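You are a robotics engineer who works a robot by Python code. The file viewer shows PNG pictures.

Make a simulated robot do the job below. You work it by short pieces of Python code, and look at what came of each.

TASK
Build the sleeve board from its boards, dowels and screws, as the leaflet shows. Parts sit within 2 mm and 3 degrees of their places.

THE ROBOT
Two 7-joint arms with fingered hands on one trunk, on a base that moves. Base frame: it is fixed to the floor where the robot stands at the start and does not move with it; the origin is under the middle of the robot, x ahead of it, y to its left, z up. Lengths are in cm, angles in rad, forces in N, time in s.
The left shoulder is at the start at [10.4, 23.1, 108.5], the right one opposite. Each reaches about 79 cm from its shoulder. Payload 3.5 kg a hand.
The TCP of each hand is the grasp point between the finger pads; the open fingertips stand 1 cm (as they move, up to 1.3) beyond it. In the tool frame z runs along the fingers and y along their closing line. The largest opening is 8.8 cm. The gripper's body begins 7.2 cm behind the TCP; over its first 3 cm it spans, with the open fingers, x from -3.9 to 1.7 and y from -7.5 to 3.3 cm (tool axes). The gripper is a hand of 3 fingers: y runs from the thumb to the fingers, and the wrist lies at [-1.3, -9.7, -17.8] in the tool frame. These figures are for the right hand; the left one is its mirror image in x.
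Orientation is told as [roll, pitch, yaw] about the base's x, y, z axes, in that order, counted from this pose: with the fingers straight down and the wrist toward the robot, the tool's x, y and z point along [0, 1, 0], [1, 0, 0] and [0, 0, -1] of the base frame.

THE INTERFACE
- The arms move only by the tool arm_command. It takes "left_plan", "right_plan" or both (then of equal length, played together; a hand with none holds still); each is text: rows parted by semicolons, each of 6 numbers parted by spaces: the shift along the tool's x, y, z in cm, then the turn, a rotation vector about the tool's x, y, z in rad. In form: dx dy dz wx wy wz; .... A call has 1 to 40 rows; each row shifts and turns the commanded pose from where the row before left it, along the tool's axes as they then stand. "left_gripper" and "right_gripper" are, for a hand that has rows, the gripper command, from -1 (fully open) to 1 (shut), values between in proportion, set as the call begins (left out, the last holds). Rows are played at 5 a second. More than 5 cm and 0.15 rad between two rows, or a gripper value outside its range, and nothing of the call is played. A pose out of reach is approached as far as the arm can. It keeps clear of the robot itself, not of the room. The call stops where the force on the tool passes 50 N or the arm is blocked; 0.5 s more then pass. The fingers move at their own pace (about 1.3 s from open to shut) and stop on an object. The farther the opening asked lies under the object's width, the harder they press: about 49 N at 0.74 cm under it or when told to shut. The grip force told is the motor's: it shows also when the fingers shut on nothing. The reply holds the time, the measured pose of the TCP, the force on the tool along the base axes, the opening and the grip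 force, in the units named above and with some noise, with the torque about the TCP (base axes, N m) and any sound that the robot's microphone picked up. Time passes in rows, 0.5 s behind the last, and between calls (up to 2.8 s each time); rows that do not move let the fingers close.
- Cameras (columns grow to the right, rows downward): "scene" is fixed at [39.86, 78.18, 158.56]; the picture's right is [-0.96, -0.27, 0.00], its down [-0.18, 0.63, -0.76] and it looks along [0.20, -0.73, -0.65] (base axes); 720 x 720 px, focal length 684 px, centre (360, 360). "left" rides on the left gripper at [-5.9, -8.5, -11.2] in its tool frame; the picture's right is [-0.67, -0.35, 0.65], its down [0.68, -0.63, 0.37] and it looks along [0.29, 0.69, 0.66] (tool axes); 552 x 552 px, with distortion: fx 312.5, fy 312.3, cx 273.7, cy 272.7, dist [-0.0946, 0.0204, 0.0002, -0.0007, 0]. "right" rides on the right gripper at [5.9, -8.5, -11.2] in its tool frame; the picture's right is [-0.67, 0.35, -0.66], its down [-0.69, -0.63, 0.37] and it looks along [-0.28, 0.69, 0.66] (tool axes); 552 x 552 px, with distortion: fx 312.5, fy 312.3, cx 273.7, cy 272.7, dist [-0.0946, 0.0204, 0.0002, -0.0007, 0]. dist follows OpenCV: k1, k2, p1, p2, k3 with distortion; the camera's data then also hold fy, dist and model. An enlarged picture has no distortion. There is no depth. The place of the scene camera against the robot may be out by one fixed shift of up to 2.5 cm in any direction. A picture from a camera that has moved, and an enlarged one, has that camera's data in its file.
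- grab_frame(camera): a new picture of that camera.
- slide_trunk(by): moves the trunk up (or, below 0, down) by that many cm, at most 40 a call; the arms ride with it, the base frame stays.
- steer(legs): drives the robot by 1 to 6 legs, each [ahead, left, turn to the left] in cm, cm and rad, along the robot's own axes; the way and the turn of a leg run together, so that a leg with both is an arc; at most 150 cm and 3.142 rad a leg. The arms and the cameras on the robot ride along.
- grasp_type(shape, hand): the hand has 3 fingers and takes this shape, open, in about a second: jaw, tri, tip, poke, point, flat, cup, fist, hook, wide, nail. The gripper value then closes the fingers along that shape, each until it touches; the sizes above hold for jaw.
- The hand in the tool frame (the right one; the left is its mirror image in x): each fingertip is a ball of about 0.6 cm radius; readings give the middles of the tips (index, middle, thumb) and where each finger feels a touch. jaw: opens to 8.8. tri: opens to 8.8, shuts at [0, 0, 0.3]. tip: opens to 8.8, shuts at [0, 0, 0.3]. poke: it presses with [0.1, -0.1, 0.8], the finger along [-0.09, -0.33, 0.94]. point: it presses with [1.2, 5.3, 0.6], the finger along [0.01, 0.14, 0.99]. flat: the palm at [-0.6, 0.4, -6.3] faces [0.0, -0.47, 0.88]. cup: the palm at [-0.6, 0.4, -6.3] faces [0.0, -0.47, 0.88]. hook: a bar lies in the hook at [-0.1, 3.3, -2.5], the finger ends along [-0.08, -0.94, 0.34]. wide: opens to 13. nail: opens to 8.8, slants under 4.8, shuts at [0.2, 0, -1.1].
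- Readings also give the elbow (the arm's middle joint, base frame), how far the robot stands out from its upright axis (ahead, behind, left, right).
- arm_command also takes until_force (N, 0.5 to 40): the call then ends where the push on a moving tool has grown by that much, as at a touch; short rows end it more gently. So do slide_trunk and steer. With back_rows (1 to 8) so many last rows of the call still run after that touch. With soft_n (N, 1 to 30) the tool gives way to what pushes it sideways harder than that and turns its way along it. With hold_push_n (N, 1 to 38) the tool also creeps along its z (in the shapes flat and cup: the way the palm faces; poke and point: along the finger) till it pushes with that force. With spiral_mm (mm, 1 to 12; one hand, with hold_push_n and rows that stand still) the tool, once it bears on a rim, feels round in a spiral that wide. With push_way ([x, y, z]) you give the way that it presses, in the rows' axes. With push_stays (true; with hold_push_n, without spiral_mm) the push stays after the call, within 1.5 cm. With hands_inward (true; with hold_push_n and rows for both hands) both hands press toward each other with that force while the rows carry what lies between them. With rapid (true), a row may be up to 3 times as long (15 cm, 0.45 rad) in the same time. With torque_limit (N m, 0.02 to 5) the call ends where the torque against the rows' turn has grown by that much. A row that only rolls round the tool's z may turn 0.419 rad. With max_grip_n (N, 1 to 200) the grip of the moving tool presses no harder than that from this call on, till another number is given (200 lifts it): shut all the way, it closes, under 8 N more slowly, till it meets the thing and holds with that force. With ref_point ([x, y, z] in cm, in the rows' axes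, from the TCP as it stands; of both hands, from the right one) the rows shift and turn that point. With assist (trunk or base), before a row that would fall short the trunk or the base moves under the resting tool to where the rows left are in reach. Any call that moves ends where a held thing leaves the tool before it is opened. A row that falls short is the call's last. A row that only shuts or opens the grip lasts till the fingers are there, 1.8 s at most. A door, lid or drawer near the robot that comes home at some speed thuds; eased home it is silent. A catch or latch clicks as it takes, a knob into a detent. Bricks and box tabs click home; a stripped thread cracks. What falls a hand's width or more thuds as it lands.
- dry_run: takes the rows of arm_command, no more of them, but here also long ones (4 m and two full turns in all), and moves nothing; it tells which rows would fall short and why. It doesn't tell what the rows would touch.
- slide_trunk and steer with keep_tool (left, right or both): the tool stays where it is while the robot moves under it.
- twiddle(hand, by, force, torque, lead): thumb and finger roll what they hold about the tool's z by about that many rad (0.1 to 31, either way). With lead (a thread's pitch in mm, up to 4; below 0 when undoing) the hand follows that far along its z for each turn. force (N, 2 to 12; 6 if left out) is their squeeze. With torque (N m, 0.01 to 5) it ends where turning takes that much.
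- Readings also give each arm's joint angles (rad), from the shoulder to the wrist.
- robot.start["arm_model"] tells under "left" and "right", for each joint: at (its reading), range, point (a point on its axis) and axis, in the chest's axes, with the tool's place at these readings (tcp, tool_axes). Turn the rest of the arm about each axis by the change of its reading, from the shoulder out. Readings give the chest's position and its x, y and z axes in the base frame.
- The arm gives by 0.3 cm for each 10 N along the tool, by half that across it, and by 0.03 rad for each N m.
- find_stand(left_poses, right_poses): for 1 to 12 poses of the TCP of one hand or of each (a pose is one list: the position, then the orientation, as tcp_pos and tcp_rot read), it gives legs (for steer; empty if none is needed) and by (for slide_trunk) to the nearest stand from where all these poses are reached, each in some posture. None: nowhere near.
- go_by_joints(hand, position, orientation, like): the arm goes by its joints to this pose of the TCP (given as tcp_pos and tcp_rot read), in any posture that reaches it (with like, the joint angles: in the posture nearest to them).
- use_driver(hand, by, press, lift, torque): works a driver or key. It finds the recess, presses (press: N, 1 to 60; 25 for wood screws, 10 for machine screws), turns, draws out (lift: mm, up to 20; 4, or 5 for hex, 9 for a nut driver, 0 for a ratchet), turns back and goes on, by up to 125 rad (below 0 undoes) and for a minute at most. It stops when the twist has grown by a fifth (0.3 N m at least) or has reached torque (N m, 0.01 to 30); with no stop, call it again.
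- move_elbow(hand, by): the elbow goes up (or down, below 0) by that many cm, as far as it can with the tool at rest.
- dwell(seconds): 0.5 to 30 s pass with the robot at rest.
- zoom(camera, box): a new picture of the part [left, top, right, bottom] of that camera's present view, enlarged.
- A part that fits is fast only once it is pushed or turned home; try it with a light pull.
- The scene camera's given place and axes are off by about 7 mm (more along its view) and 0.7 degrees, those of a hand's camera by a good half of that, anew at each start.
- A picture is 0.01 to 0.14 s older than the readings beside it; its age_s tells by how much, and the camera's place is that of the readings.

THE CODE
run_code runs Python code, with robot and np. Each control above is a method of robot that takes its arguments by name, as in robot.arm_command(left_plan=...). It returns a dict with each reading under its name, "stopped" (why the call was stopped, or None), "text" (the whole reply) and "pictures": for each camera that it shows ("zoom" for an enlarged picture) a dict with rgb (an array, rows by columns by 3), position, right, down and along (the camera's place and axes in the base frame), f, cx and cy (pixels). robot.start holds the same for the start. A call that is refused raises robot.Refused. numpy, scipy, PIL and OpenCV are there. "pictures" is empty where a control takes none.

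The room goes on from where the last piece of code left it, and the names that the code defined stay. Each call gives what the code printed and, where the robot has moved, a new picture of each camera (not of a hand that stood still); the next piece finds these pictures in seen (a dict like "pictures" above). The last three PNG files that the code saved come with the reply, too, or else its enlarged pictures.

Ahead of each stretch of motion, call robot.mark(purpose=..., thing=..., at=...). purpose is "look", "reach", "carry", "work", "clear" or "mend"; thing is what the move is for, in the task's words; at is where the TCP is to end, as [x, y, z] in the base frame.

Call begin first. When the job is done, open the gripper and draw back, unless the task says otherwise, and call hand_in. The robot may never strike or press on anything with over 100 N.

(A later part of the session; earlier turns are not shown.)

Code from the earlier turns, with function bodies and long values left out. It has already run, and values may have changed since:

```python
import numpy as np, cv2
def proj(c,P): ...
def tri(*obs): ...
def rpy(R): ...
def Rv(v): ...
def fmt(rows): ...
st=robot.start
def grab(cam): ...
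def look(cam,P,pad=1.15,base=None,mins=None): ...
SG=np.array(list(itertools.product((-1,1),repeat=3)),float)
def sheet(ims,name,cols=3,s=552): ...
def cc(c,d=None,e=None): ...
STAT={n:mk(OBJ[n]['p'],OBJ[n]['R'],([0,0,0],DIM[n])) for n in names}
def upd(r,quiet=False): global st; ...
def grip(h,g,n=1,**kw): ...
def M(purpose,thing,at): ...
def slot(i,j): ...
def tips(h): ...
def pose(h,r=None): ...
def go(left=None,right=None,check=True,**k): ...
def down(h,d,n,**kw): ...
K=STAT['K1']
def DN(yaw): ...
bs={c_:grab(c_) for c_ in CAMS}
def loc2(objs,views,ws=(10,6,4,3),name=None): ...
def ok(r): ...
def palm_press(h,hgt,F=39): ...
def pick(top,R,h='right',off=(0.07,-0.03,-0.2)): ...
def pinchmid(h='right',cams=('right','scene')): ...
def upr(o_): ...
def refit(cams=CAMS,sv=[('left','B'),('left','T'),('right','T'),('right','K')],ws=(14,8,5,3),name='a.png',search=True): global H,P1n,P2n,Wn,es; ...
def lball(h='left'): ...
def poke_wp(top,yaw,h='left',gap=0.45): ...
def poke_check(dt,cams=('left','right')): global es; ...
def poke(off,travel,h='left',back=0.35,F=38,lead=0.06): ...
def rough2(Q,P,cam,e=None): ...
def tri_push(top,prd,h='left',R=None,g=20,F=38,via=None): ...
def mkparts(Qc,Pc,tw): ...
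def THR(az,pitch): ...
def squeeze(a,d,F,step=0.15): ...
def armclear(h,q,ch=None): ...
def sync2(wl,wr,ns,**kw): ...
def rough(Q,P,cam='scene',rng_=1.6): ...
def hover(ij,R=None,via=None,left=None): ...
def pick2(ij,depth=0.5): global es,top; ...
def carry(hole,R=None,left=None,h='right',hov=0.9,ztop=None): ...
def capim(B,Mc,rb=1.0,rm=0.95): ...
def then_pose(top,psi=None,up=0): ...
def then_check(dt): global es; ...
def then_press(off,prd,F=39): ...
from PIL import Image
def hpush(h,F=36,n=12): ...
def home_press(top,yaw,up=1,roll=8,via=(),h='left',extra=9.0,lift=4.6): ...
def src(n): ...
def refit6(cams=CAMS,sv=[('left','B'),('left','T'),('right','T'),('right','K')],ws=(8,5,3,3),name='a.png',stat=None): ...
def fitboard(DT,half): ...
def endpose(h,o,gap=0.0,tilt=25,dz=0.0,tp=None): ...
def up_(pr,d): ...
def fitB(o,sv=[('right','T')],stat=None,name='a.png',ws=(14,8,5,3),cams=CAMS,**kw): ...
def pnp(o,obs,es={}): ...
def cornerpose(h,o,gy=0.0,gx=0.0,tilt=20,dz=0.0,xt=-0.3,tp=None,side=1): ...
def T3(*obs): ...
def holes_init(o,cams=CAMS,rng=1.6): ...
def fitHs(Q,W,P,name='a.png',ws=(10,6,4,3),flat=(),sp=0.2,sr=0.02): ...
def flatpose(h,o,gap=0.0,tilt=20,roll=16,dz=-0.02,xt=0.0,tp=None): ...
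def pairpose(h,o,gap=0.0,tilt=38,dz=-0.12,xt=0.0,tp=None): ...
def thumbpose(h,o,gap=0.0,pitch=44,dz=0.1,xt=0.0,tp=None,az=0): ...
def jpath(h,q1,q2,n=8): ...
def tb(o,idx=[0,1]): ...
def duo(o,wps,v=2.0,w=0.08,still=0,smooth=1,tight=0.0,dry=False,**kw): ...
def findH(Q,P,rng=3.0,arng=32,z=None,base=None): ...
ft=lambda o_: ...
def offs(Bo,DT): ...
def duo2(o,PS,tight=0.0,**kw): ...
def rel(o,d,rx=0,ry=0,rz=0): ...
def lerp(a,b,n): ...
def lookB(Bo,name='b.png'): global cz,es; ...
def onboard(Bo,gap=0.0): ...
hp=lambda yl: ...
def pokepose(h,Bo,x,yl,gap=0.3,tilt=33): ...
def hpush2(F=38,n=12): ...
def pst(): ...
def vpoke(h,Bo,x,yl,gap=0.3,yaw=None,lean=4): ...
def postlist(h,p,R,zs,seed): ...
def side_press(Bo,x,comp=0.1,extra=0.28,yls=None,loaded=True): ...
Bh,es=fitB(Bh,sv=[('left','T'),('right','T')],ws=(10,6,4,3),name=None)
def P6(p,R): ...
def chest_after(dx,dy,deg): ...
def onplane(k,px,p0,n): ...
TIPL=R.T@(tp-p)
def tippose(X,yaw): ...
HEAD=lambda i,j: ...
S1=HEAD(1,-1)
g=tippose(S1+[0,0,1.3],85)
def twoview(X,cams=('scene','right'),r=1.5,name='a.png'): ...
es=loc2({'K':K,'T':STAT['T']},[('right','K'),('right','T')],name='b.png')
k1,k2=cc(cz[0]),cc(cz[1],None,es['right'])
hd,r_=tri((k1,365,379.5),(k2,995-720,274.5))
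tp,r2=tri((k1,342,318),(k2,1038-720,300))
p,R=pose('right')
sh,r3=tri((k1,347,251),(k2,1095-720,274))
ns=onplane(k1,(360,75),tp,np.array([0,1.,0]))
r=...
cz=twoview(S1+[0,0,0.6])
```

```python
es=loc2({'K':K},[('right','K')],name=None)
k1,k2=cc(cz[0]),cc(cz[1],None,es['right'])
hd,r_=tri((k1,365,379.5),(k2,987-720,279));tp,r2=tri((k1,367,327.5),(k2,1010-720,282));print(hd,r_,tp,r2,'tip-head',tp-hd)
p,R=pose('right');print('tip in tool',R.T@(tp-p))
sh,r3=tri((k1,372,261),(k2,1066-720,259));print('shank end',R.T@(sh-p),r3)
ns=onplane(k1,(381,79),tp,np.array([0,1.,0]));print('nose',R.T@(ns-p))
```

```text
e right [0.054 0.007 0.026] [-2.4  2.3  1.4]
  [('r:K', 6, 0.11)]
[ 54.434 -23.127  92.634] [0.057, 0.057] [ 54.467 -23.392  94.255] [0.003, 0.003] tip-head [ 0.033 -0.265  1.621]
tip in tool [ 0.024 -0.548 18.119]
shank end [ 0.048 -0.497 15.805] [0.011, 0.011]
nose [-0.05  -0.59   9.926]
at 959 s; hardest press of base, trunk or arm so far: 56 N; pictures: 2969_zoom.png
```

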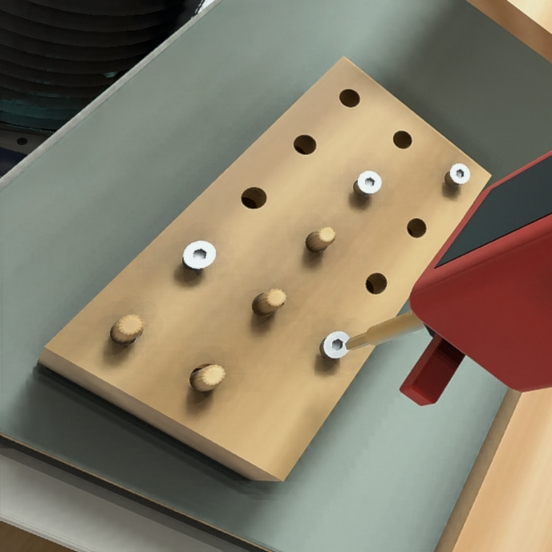

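```python
TIPL=R.T@(tp-p);d=hd+[0,0,0.5]-tp
M('reach','screw',p+d);ok(go(right=[(p+d*[1,1,0.5],R,0.6),(p+d,R,0.6)],quiet=True,smooth=0))
M('work','screw',p+d+[0,0,1])
r=upd(robot.use_driver(hand='right',by=1.0,press=6,lift=15),True);print(r['text'])
cz=twoview(S1+[0,0,1.0],r=2)
```

```text
clock: 988.1
left_tcp_pos: [56.54, 13.08, 100.22]
left_tcp_rot: [-0.116, -0.362, -2.169]
left_contact_force: [-0.1, -0.7, -0.1]
left_mean force: [-0.1, 0.12, -0.02]
left_ft_torque: [0.02, 0.01, 0.01]
left_grip_width: 0.0
left_gripper_force: 0.0
left_shape: poke
left_fingertips: [[-0.22, -0.24, 0.25], [0.72, -0.35, -3.98], [-0.51, -0.33, -3.4]]
left_joint angles: [1.866, 0.517, -1.225, 1.182, -1.101, 1.878, 1.225]
left_elbow: [45.38, 42.17, 110.49]
right_tcp_pos: [54.26, -22.98, 111.79]
right_tcp_rot: [-0.004, -0.024, 1.481]
right_contact_force: [0.0, -0.2, -3.3]
right_mean force: [-0.05, 0.07, -3.37]
right_ft_torque: [0.04, 0.03, 0.03]
right_grip_width: 3.2
right_gripper_force: 18.2
right_shape: jaw
right_fingertips: [[0.5, 2.24, 0.39], [-0.92, 2.22, 0.27], [-0.03, -2.74, 0.17]]
right_touch: [[0.45, 1.94, 0.28], [-0.86, 1.89, 0.26], [0.01, -2.29, 0.24]]
right_joint angles: [2.229, 2.241, -1.407, 1.868, -1.37, 2.112, 1.581]
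right_elbow: [31.61, -41.03, 113.95]
trunk travel left (down, up): [-14.7, 30.7]
robot x, y, heading: [12.33, 7.66, 0.269]
stands out: [63.7, 26.3, 31.1, 59.1]
chest position: [17.16, 9.07, 106.4]
chest axes: [[0.9325, 0.261, -0.2497], [-0.2691, 0.9631, 0.002], [0.241, 0.0653, 0.9683]]
hardest press of base, trunk or arm so far: 56 N
stops so far: 5, the hardest at 51 N
turned: 0.0
at 988 s; hardest press of base, trunk or arm so far: 56 N; pictures: scene, right, a.png
```

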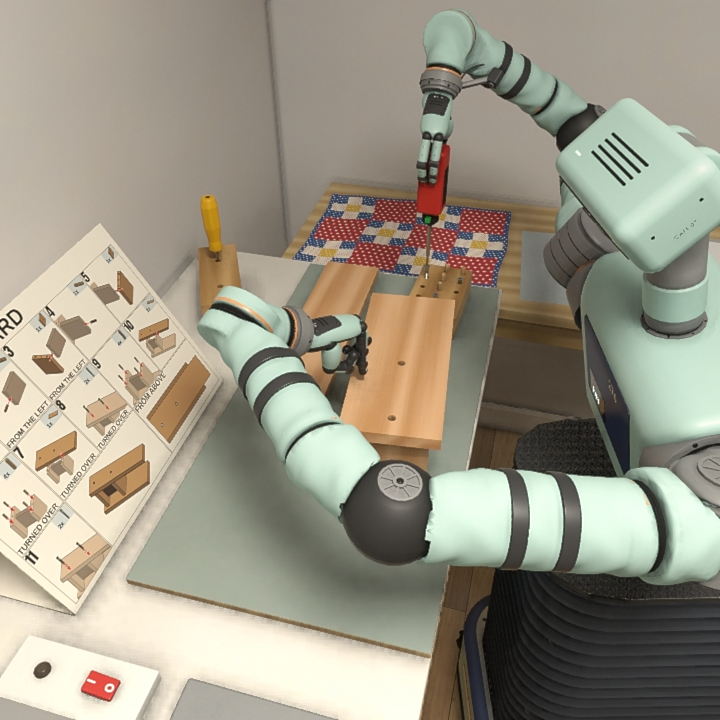

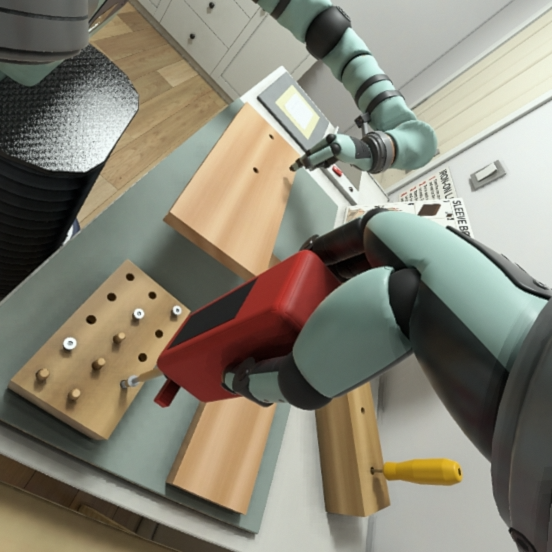

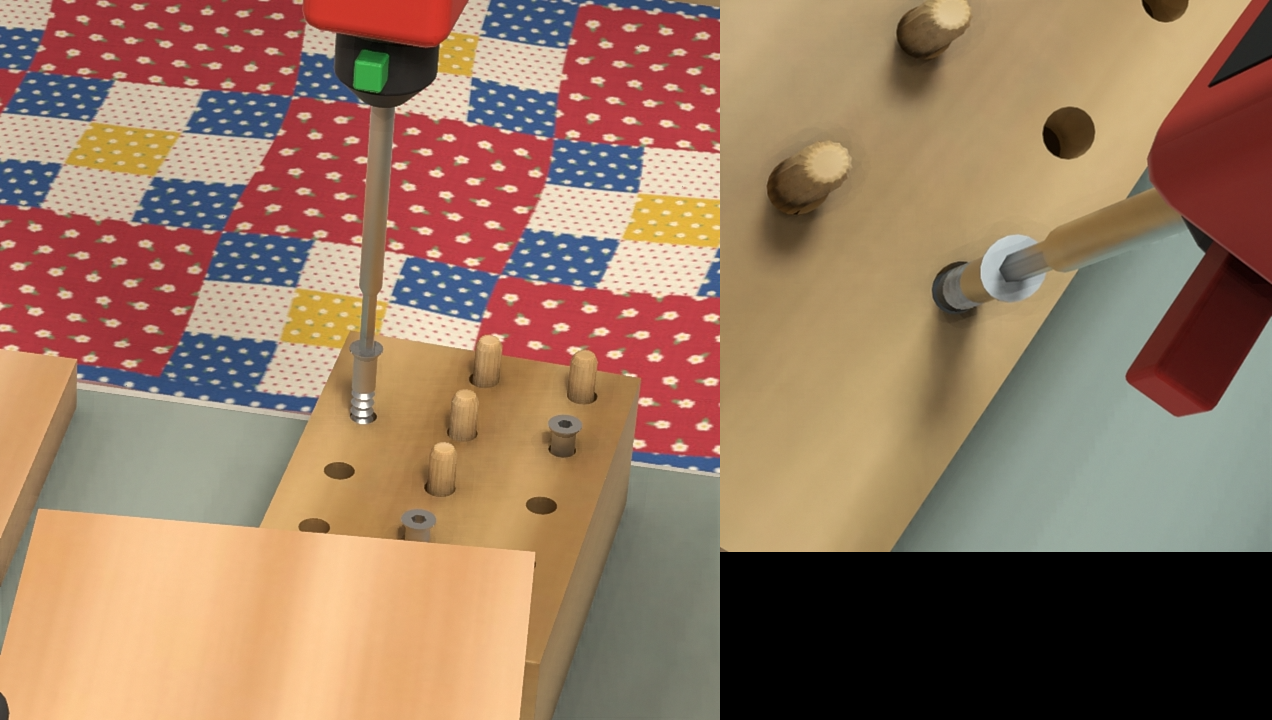

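```python
bs['scene']=grab('scene')
Bh,es=fitB(holes_init(Bh,rng=0.8),sv=[('left','T'),('right','K')],ws=(10,6,4,3),name=None)
hole=lambda Bo,k_:Bo['p']+Bo['R']@np.array([0,Bo['boxes'][0][1][1]-(2.9 if k_=='Q' else 13.7),0.9])
Ph,Qh=hole(Bh,'P'),hole(Bh,'Q');print(Ph,Qh)
p,R=pose('right');RV=Rv(np.cross([0.02,-0.3,18.1],[0,0,1.])/18.1)
def tippose(X,yaw): R_=DN(yaw)@RV;return np.array(X,float)-R_@TIPL,R_
g=tippose(Ph+[0,0,6.3],100)
M('carry','screw',g[0])
ok(go(right=[(p+[0,0,4.5],R,1.5),(np.r_[p[:2]+[0,2],g[0][2]+0.5],R,2.5),up_(g,[0,-2,0.5])+(3.0,),g+(1.0,)]))
bs['scene']=grab('scene');cz=twoview(Ph+[0,0,3.3],cams=('scene','right','left'),r=3.0)
```

```text
holes off [[-0.3, 0.3, 0.0], [-0.15, 0.3, 0.0]]
B [52.406  6.843 97.076] d [ 0.17  -0.13   0.009] drot [-0.12 -0.24  0.21] sd [0.01  0.02  0.019] [0.05 0.12 0.04]
 e left [-0.022 -0.043  0.004] [-0.5 -0.9  2.1]
 e right [0.064 0.092 0.147] [-1.1  1.4 -1.2]
  [('s:B', 6, 0.06), ('l:B', 7, 0.03), ('r:B', 6, 0.13), ('l:T', 7, 0.12), ('r:K', 6, 0.3)]
B [52.406  6.843 97.076] [0.09 0.01 5.93]
[52.272  8.134 97.978] [51.156 18.876 97.996]
rows 19
t 992.4 stopped: None
  right [52.17, 8.54, 122.28] [ -0.1  -1.1 100. ] F [0.3, 0.1, -4.0] M [0.04, 0.01, -0.02] w 3.2 gf 17.6 elb [50.34, -25.22, 124.54] q [ 2.34  1.31 -1.12  1.74 -1.21  1.72  2.38]
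  | right_touch: [[0.57, 1.93, 0.42], [-0.86, 1.87, 0.33], [-0.06, -2.24, 0.24]]
  | right joints allow a turn about the tool's z of: [0.524, -1.222]
  | hardest press of base, trunk or arm so far: 56 N
  | stops so far: 5, the hardest at 51 N
at 992 s; hardest press of base, trunk or arm so far: 56 N; pictures: scene, right, a.png
```

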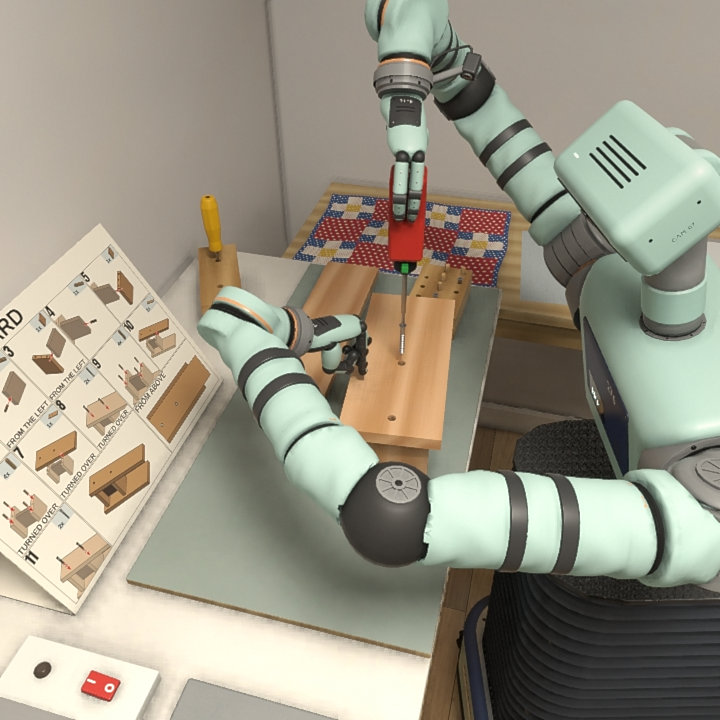

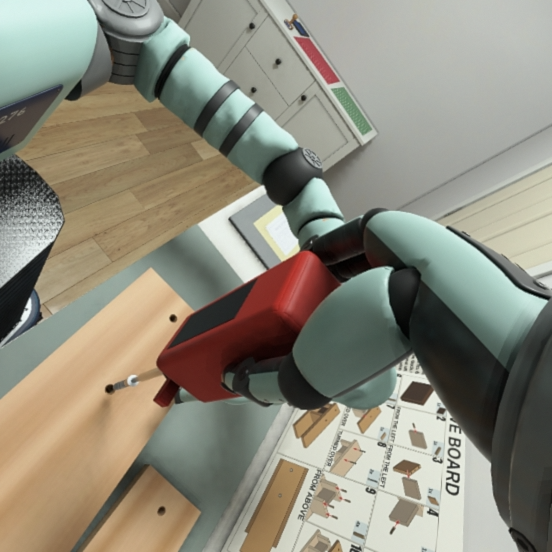

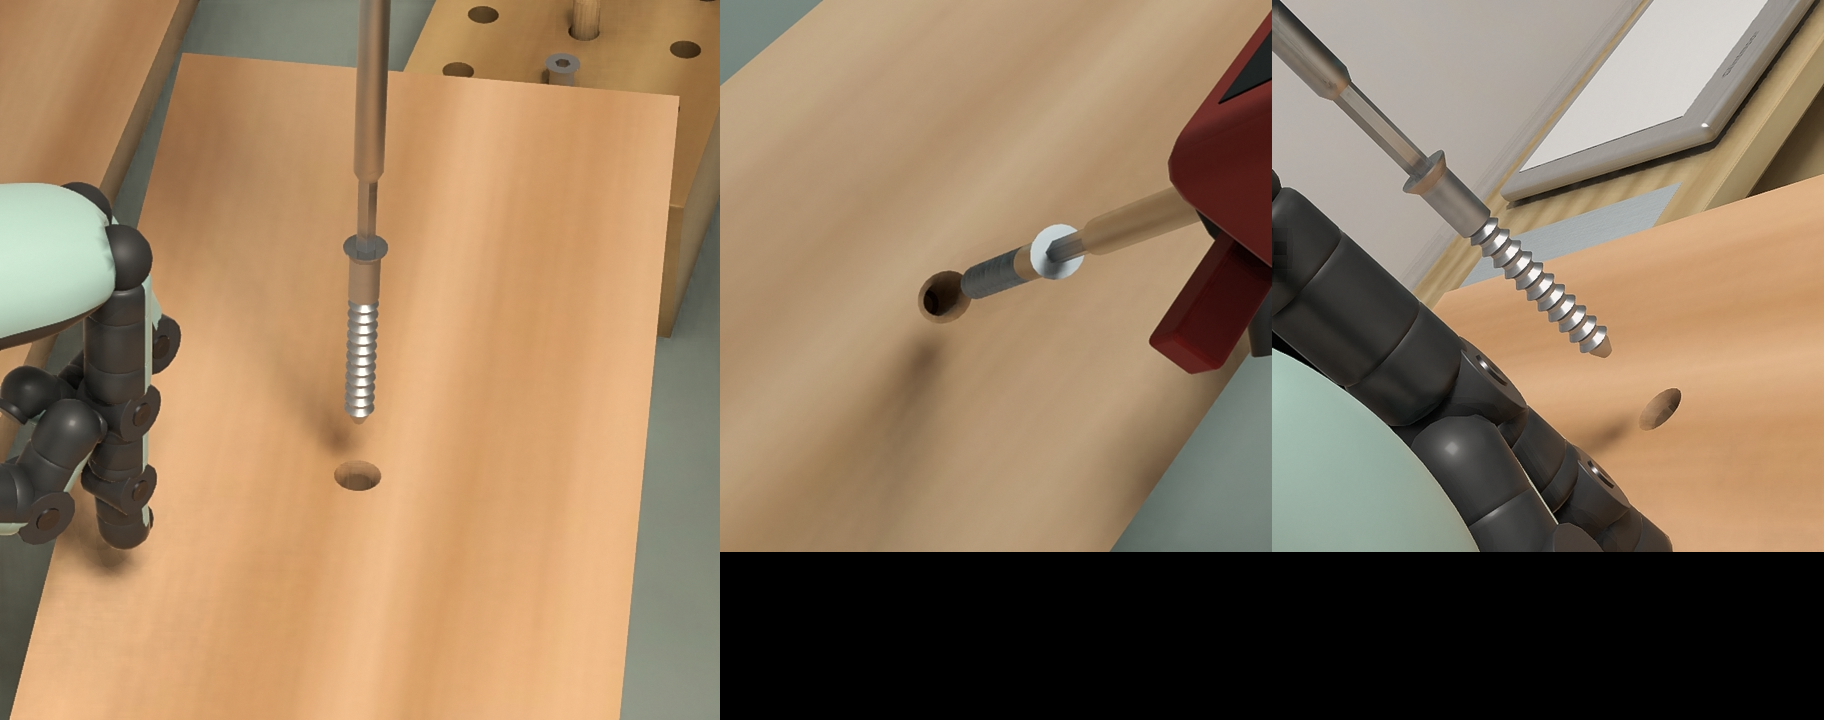

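```python
pl,Rl=pose('left');M('work','base board',pl-[0,0,1.6])
ok(down('left',1.1,2))
r=ok(upd(robot.arm_command(left_plan=fmt([np.zeros(6)]*6),hold_push_n=20,push_stays=True),True));print(st['clock'],st['left_contact_force'],tips('left')[0])
bs['scene']=grab('scene');cz=twoview(Ph+[0,0,3.3],cams=('scene','right','left'),r=3.0)
```

```text
[56.47, 13.08, 99.12] [-0.7, 1.1, 0.0] [[0.02, 0.46, 0.96], None, None] [-0.22, -0.24, 0.25] None []
995.3 [2.7, 2.4, 18.4] [56.394 13.261 98.496]
at 995 s; hardest press of base, trunk or arm so far: 56 N; pictures: scene, left, a.png
```

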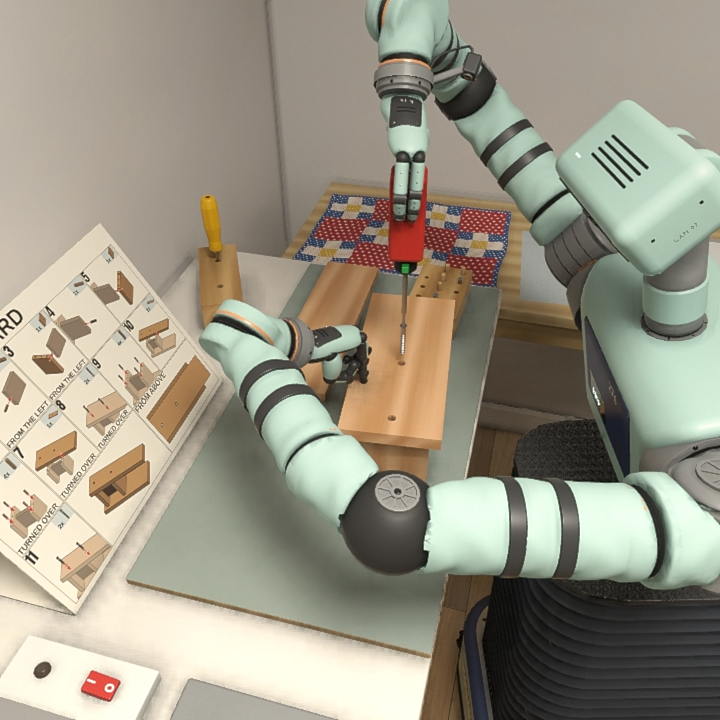

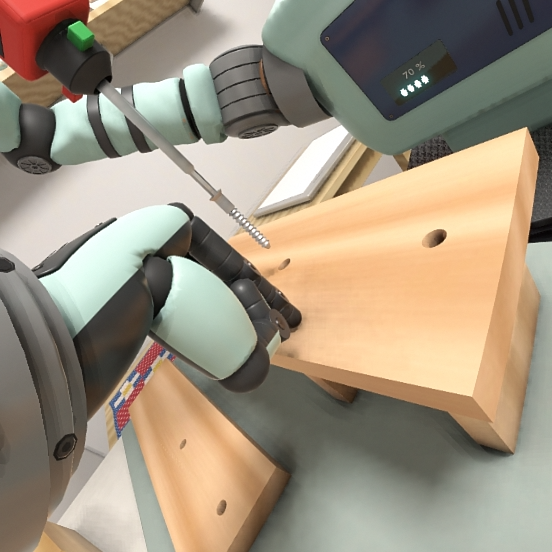

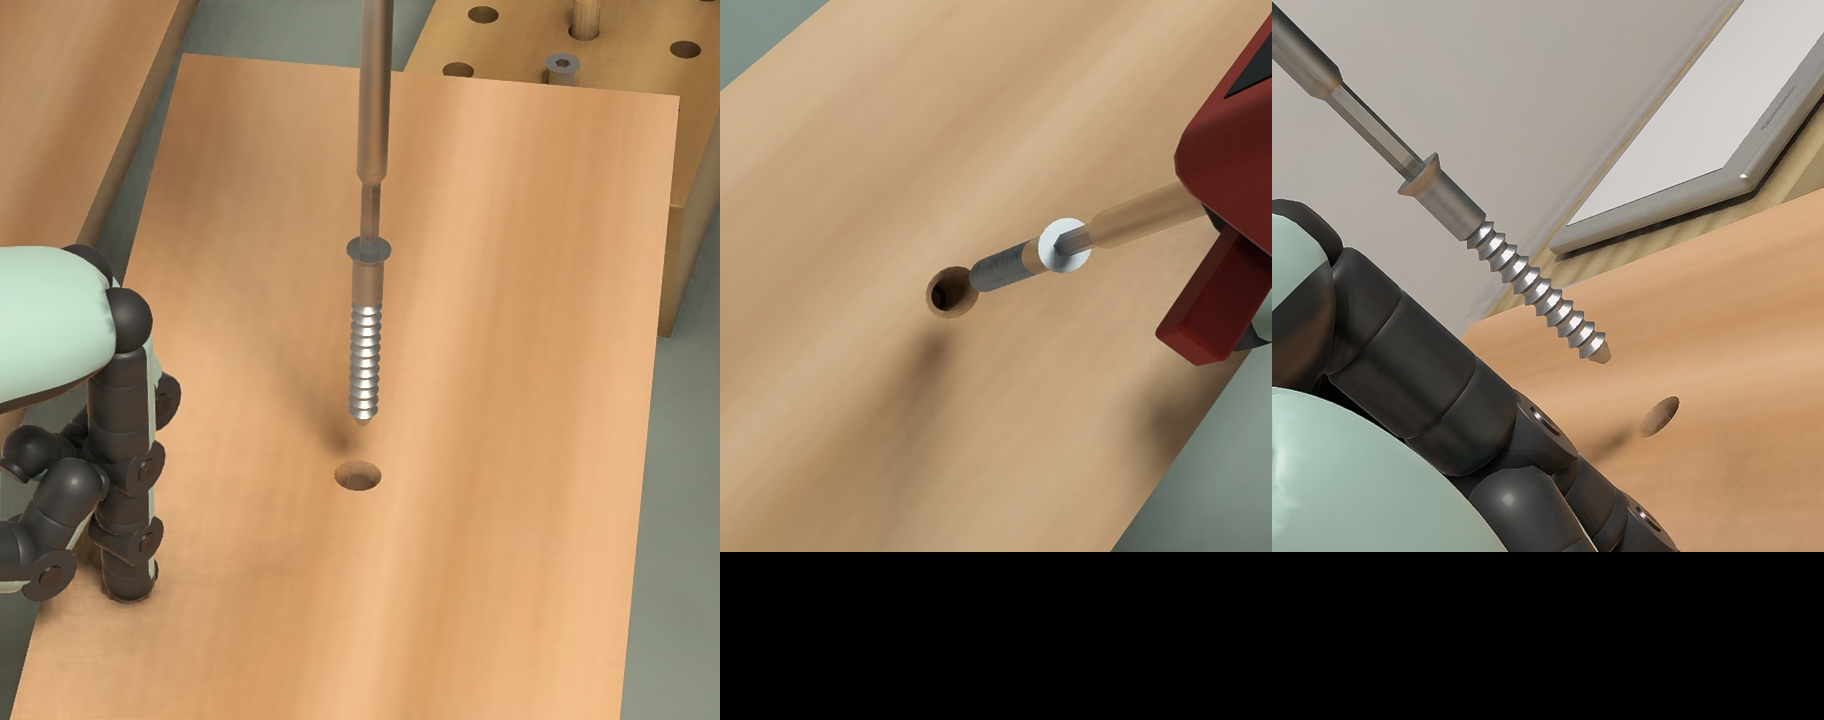

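```python
def reltri(ks,hole_px,pts_px,X0):
    """points relative to a feature at known place X0, each camera's pointing corrected on that feature"""
    out=[]
    for px in pts_px:
        obs=[]
        for k_,h_,u_ in zip(ks,hole_px,px):
            if u_ is None: continue
            off=proj(k_,X0[None])[0]-np.array(h_);obs.append((k_,u_[0]+off[0],u_[1]+off[1]))
        X,r_=tri(*obs);out.append(X-X0);print((X-X0).round(3),r_)
    return out
ks=[cc(c_) for c_ in cz]
o_=reltri(ks,[(358,476),(952-720,292),(1659-1272,416)],[[(362.5,424),None,(1607-1272,359.5)],[(369,249),(1064-720,245),(1418-1272,174)],[(371.5,181),(1099-720,232),(1321-1272,83)]],Ph)
```

```text
[-0.059  0.06   1.639] [0.01, 0.01]
[-0.031  0.097  6.638] [0.031, 0.025, 0.033]
[-0.027  0.075  8.651] [0.109, 0.061, 0.124]
at 995 s; hardest press of base, trunk or arm so far: 56 N; pictures: none, as the robot has not moved
```

```python
p,R=pose('right');M('carry','screw',p-[0,0,3.4])
D_=[np.array([0.06,-0.06,-0.6]),np.array([0,0,-0.6])]+[np.array([0,0,-0.3])]*11
r=ok(upd(robot.arm_command(right_plan=fmt([np.r_[R.T@d,0,0,0] for d in D_]),until_force=5),True));print(r['stopped'],pose('right')[0]-p,st['right_contact_force'],st['left_contact_force'],st['right_fingertips'])
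bs['scene']=grab('scene');cz=twoview(Ph+[0,0,2],cams=('scene','right','left'),r=3.0)
```

```text
stopped in row 13 (right hand): the force on the tool changed by as much as was asked; the commanded pose now lies on the row's line, as far along as the tool got [-0.19 -0.11 -3.75] [0.0, -0.6, -0.2] [5.3, 4.8, 20.3] [[0.5, 2.24, 0.39], [-0.92, 2.22, 0.27], [-0.03, -2.74, 0.17]]
at 999 s; hardest press of base, trunk or arm so far: 56 N; pictures: scene, right, a.png
```

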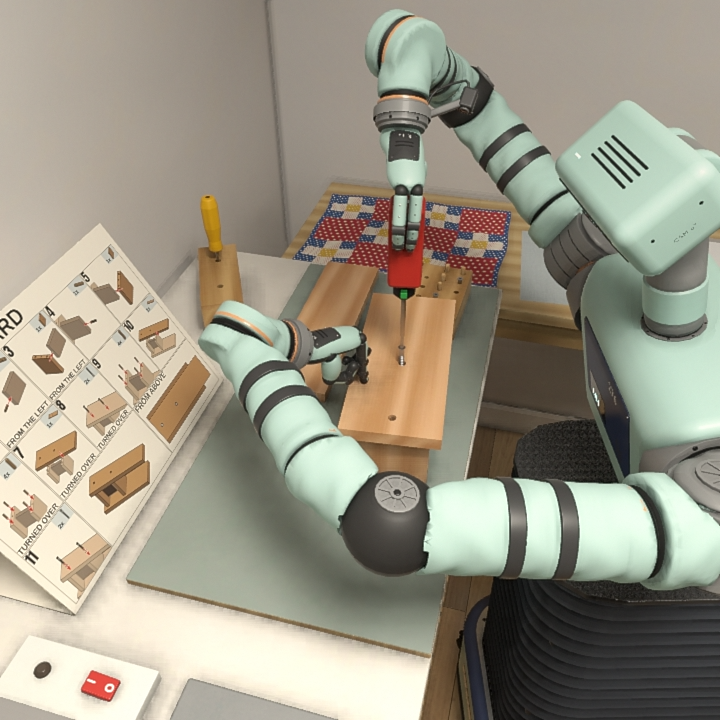

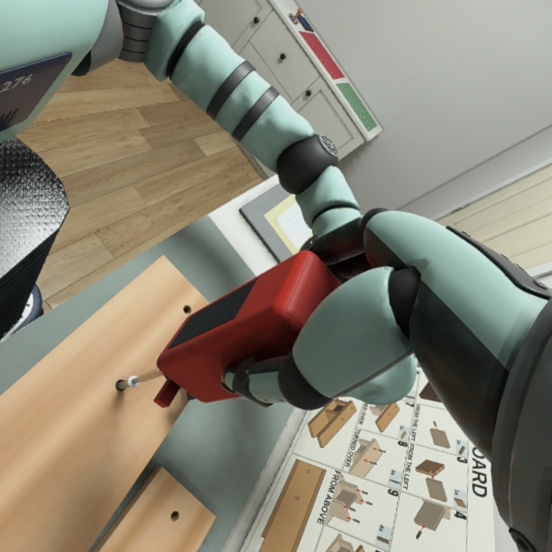

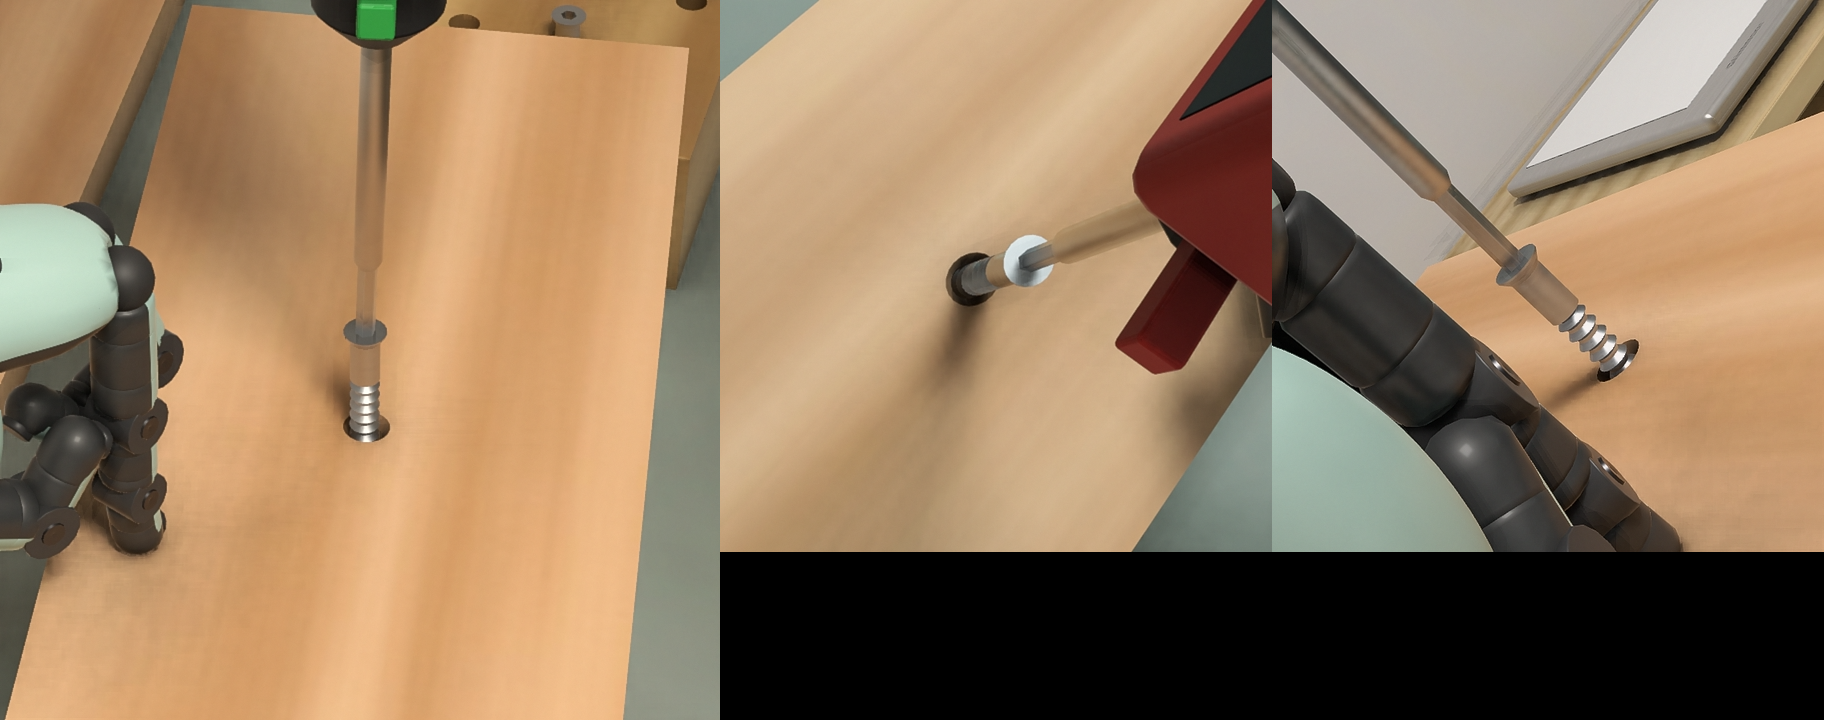

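```python
M('work','screw',pose('right')[0]-[0,0,2.9])
grip('right',1,2,max_grip_n=30)
for i_ in range(3):
    r=upd(robot.dwell(seconds=0.5),True);print(st['clock'],st['right_fingertips'],st['right_gripper_force'],st['right_contact_force'],st['left_contact_force'])
```

```text
t 999.5 stopped: None
  right [51.99, 8.39, 118.6] [ -0.1  -0.9 100.1] F [0.4, 0.2, -0.8] M [-0.08, 0.04, 0.06] w 2.87 gf 30.0 elb [50.41, -26.36, 123.22] q [ 2.25  1.35 -1.11  1.87 -1.2   1.61  2.43]
  | left_touch: [[0.09, 0.58, 0.84], -, -]
  | right_touch: [[-0.03, 1.93, 0.25], [-1.0, 1.79, 0.25], [-0.12, -2.41, 0.27]]
  | right joints allow a turn about the tool's z of: [0.349, -1.571]
  | hardest press of base, trunk or arm so far: 56 N
  | stops so far: 5, the hardest at 51 N
  tips [[0.03, 2.09, 0.33], [-1.04, 2.04, 0.29], [-0.14, -2.75, 0.32]]
1000.2 [[0.07, 2.13, 0.3], [-1.04, 2.04, 0.29], [-0.09, -2.77, 0.17]] 30.4 [0.6, 0.3, -1.9] [4.1, 4.8, 20.1]
1001.0 [[0.0, 2.18, 0.23], [-1.11, 2.24, 0.26], [-0.25, -2.74, 0.23]] 30.5 [-0.5, -1.0, -0.1] [3.5, 4.7, 19.8]
1001.8 [[0.0, 2.18, 0.23], [-1.11, 2.24, 0.26], [-0.25, -2.74, 0.23]] 30.0 [-0.4, -0.8, -1.1] [2.8, 3.7, 19.7]
at 1002 s; hardest press of base, trunk or arm so far: 56 N; pictures: scene, right
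```

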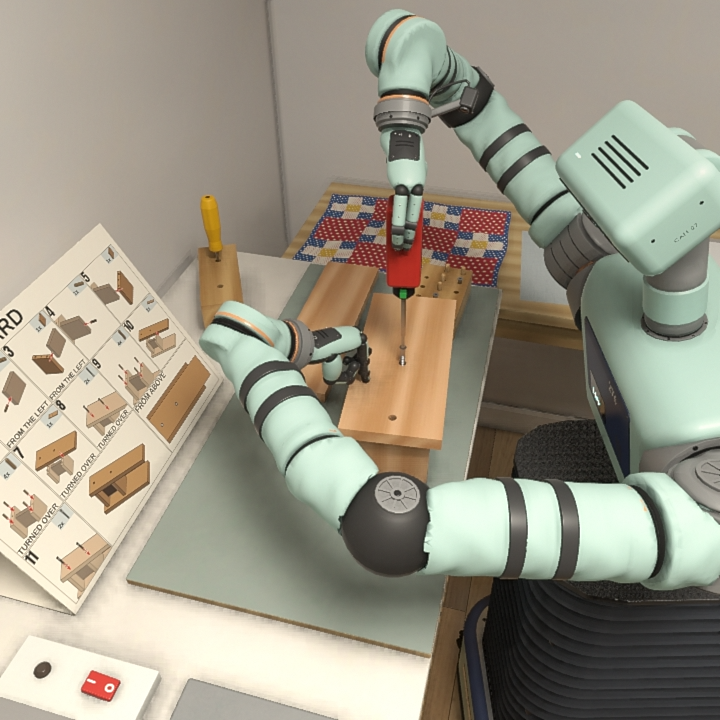

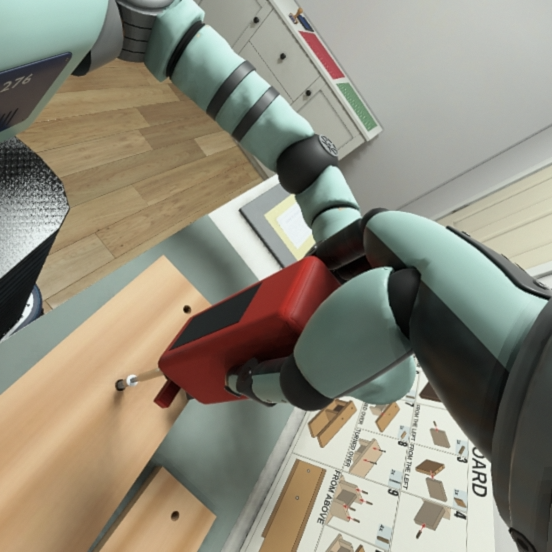

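```python
p0=pose('right')[0]
r=upd(robot.use_driver(hand='right',by=125.0,press=22,lift=15),True)
print([l for l in r['text'].split('\n') if not l.startswith(('left_','chest','trunk','stands','robot'))]);print(pose('right')[0]-p0,st['left_contact_force'])
bs['scene']=grab('scene');cz=twoview(Ph+[0,0,1.5],cams=('scene','right','left'),r=2.5)
```

```text
['clock: 1038.4', 'right_tcp_pos: [51.92, 8.27, 116.06]', 'right_tcp_rot: [0.017, -0.058, 1.795]', 'right_contact_force: [-1.2, 0.8, -4.6]', 'right_ft_torque: [0.2, 0.27, 0.41]', 'right_grip_width: 2.76', 'right_gripper_force: 29.9', 'right_shape: jaw', 'right_fingertips: [[0.82, 1.75, 0.22], [-0.74, 2.86, 0.48], [-2.07, -2.19, -0.22]]', 'right_touch: [[0.69, 1.44, 0.17], [-0.82, 2.61, 0.47], [-1.84, -1.94, -0.2]]', 'right_joint angles: [2.14, 1.382, -1.065, 1.937, -1.15, 1.527, 2.402]', 'right_elbow: [50.85, -27.48, 120.91]', 'hardest press of base, trunk or arm so far: 56 N', 'stops so far: 5, the hardest at 51 N', 'turned: 0.0', 'stopped: the driver has come to a stand: the screw is home, or wants a harder push']
[-0.05 -0.12 -2.54] [-1.6, -0.4, 20.5]
at 1038 s; hardest press of base, trunk or arm so far: 56 N; pictures: scene, right, a.png
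```

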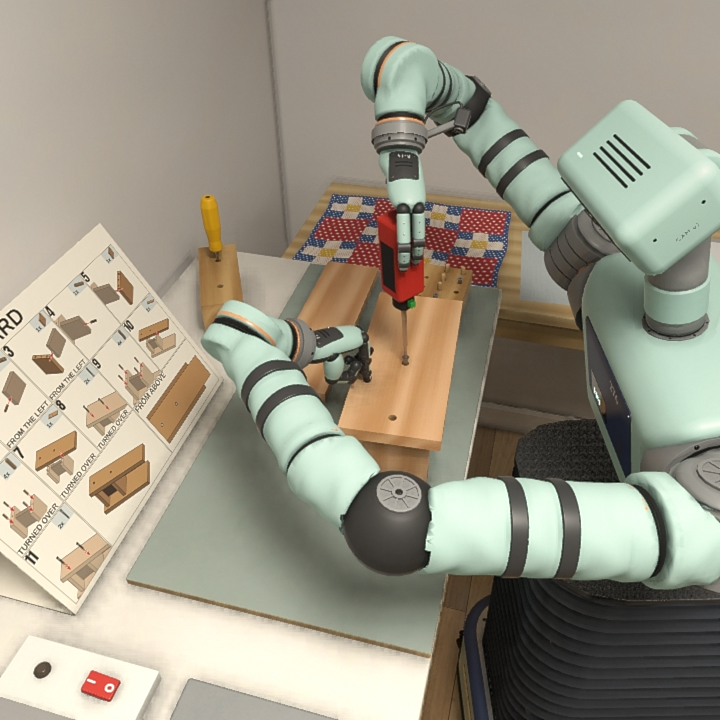

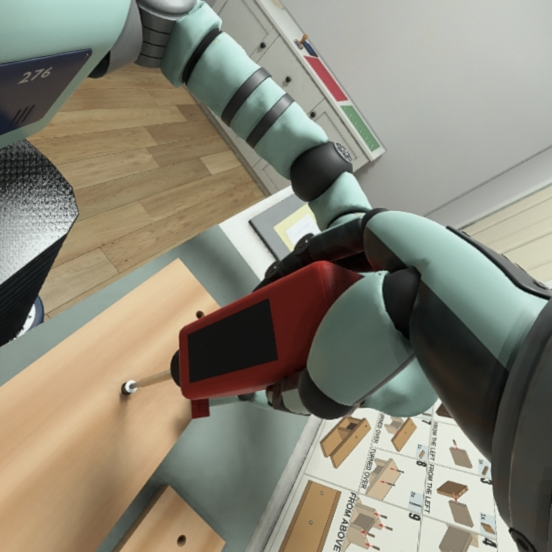

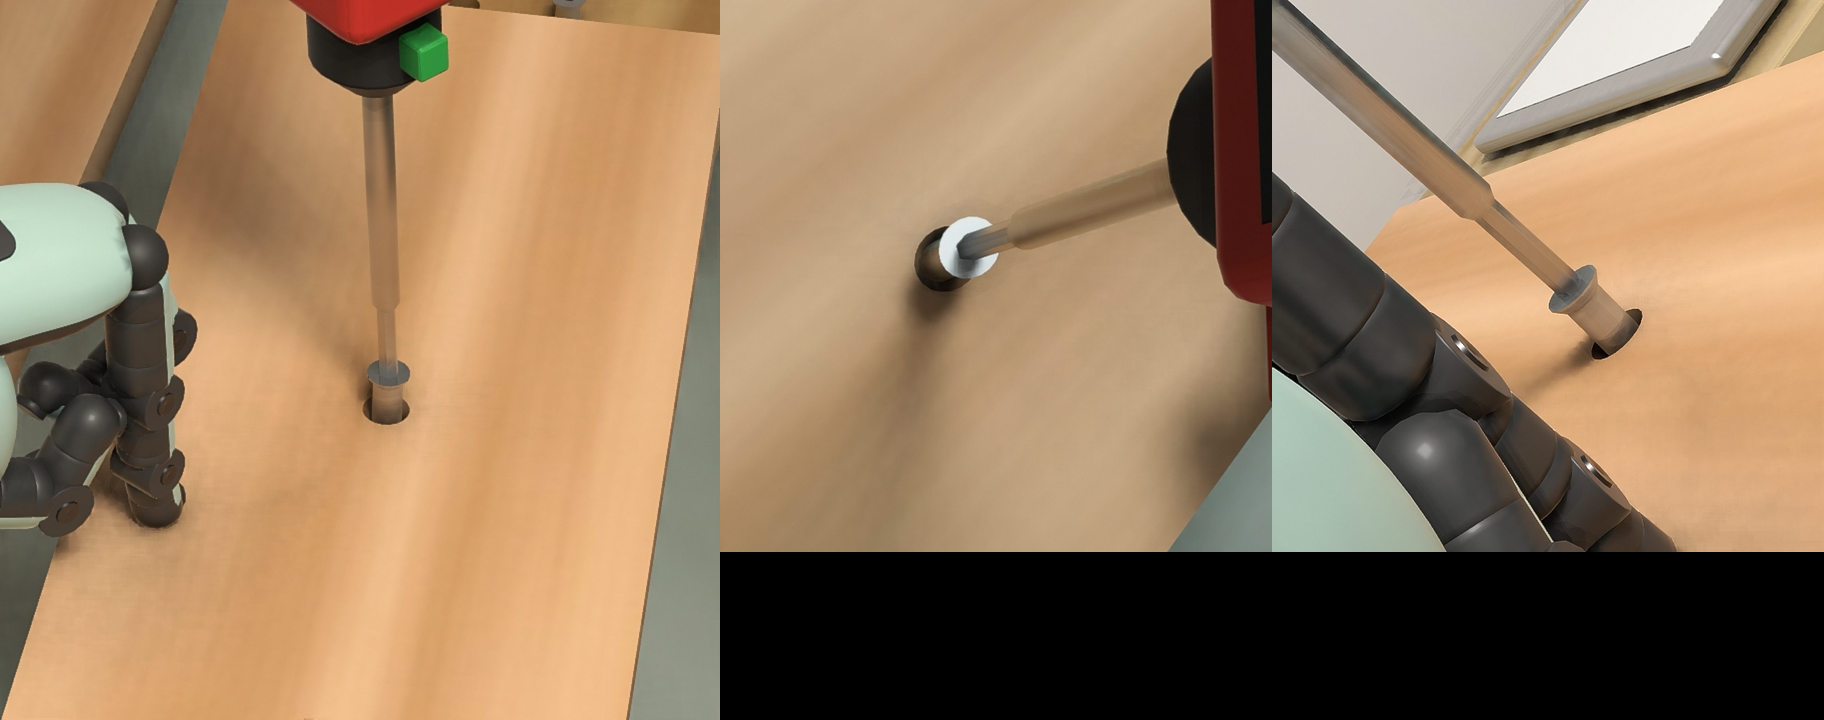

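```python
Bh,es=fitB(holes_init(Bh,rng=0.8,cams=('scene','left')),sv=[('left','T')],ws=(12,7,4,3),name=None,cams=('scene','left'));Ph,Qh=hole(Bh,'P'),hole(Bh,'Q');print(Ph,Qh)
ks=[cc(c_) for c_ in cz]
o_=reltri(ks,[(386.5,410),(943-720,259),(1617-1272,334)],[[(389,373.5),(969-720,247),(1573-1272,290)],[(385.5,305),(1020-720,231),(1480-1272,204)],[(377.5,96),None,None][:1]+[(1175-720,179),None]],Ph)
p,R=pose('right');print('head in tool',R.T@(Ph+o_[0]-p),'TCP rel hole',p-Ph)
c2=look('right',p+[0,0,-1]+SG*[3,3,6],1.0);c1=look('scene',p+[0,0,-1]+SG*[4,4,7],1.0,base=bs['scene']);sheet([c1['rgb'],c2['rgb']],'b.png')
```

```text
holes off [[-0.4, -0.15, 0.0], [-0.7, -0.25, 0.0]]
B [51.851  6.718 97.086] d [0.157 0.148 0.01 ] drot [-0.15  0.28 -0.74] sd [0.017 0.039 0.037] [0.06 0.15 0.06]
 e left [ 0.07  -0.036 -0.04 ] [-0.   0.3  1. ]
  [('s:B', 4, 0.14), ('l:B', 7, 0.11), ('l:T', 7, 0.1)]
B [51.851  6.718 97.086] [-0.05  0.29  3.6 ]
[51.774  8.017 97.985] [51.096 18.795 97.978]
[0.001 0.027 1.108] [0.027, 0.016, 0.021]
[0.118 0.044 3.158] [0.021, 0.013, 0.02]
[ 0.414 -0.156  8.727] [0.149, 0.149]
head in tool [-0.097 -1.172 16.928] TCP rel hole [ 0.146  0.253 18.075]
at 1038 s; hardest press of base, trunk or arm so far: 56 N; pictures: b.png
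```

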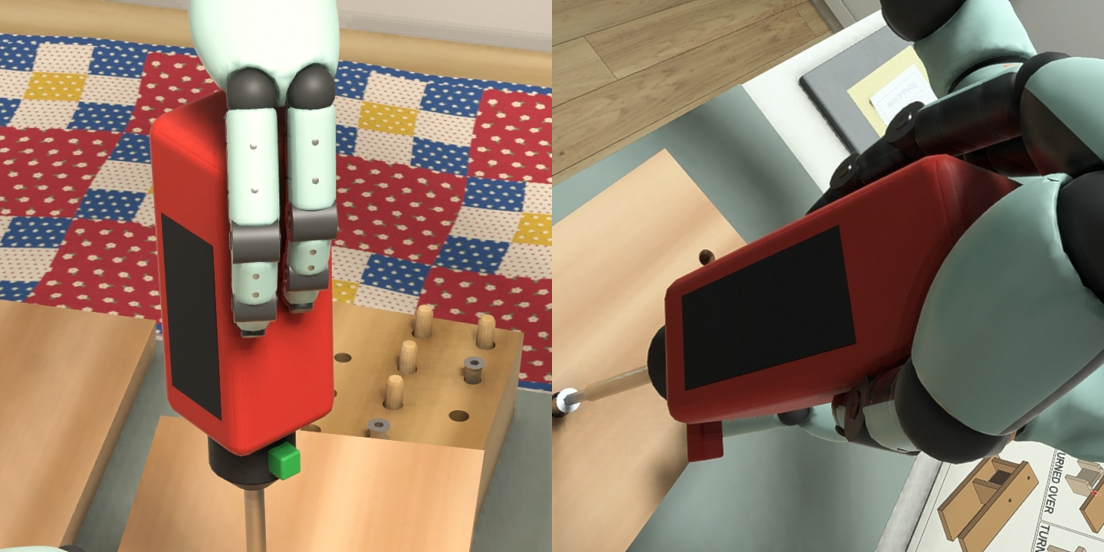

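```python
p,R=pose('right');yaw0=np.degrees(rpy(R))[2];Rn=DN(yaw0+32)@RV;pn=Ph+[0,0,18.05]-Rn@np.array([-0.1,-0.55,0])
pn[:2]=(Ph-Rn@np.array([-0.05,-0.55,17.0]))[:2]
M('work','screw',pn);ok(go(right=[(pn,Rn)],w=0.09));print(st['right_fingertips'])
bs['scene']=grab('scene');cz=twoview(Ph+[0,0,4.5],cams=('scene','right','left'),r=4.5)
```

```text
rows 9
t 1041.5 stopped: None
  right [51.52, 8.28, 116.14] [  0.2  -0.6 133.4] F [-1.6, 0.0, -2.6] M [0.07, 0.34, -0.26] w 2.66 gf 30.1 elb [53.6, -23.03, 121.03] q [ 2.12  1.22 -1.06  1.75 -1.13  1.86  1.77]
  | left_touch: [[0.11, 0.45, 0.78], -, -]
  | right_touch: [[0.5, 1.61, 0.29], [-0.93, 2.3, 0.49], [-1.65, -1.95, -0.12]]
  | right joints allow a turn about the tool's z of: [1.047, -4.887]
  | hardest press of base, trunk or arm so far: 56 N
  | stops so far: 5, the hardest at 51 N
[[0.75, 1.91, 0.28], [-0.68, 2.55, 0.52], [-1.85, -2.31, -0.07]]
at 1042 s; hardest press of base, trunk or arm so far: 56 N; pictures: scene, right, a.png
```

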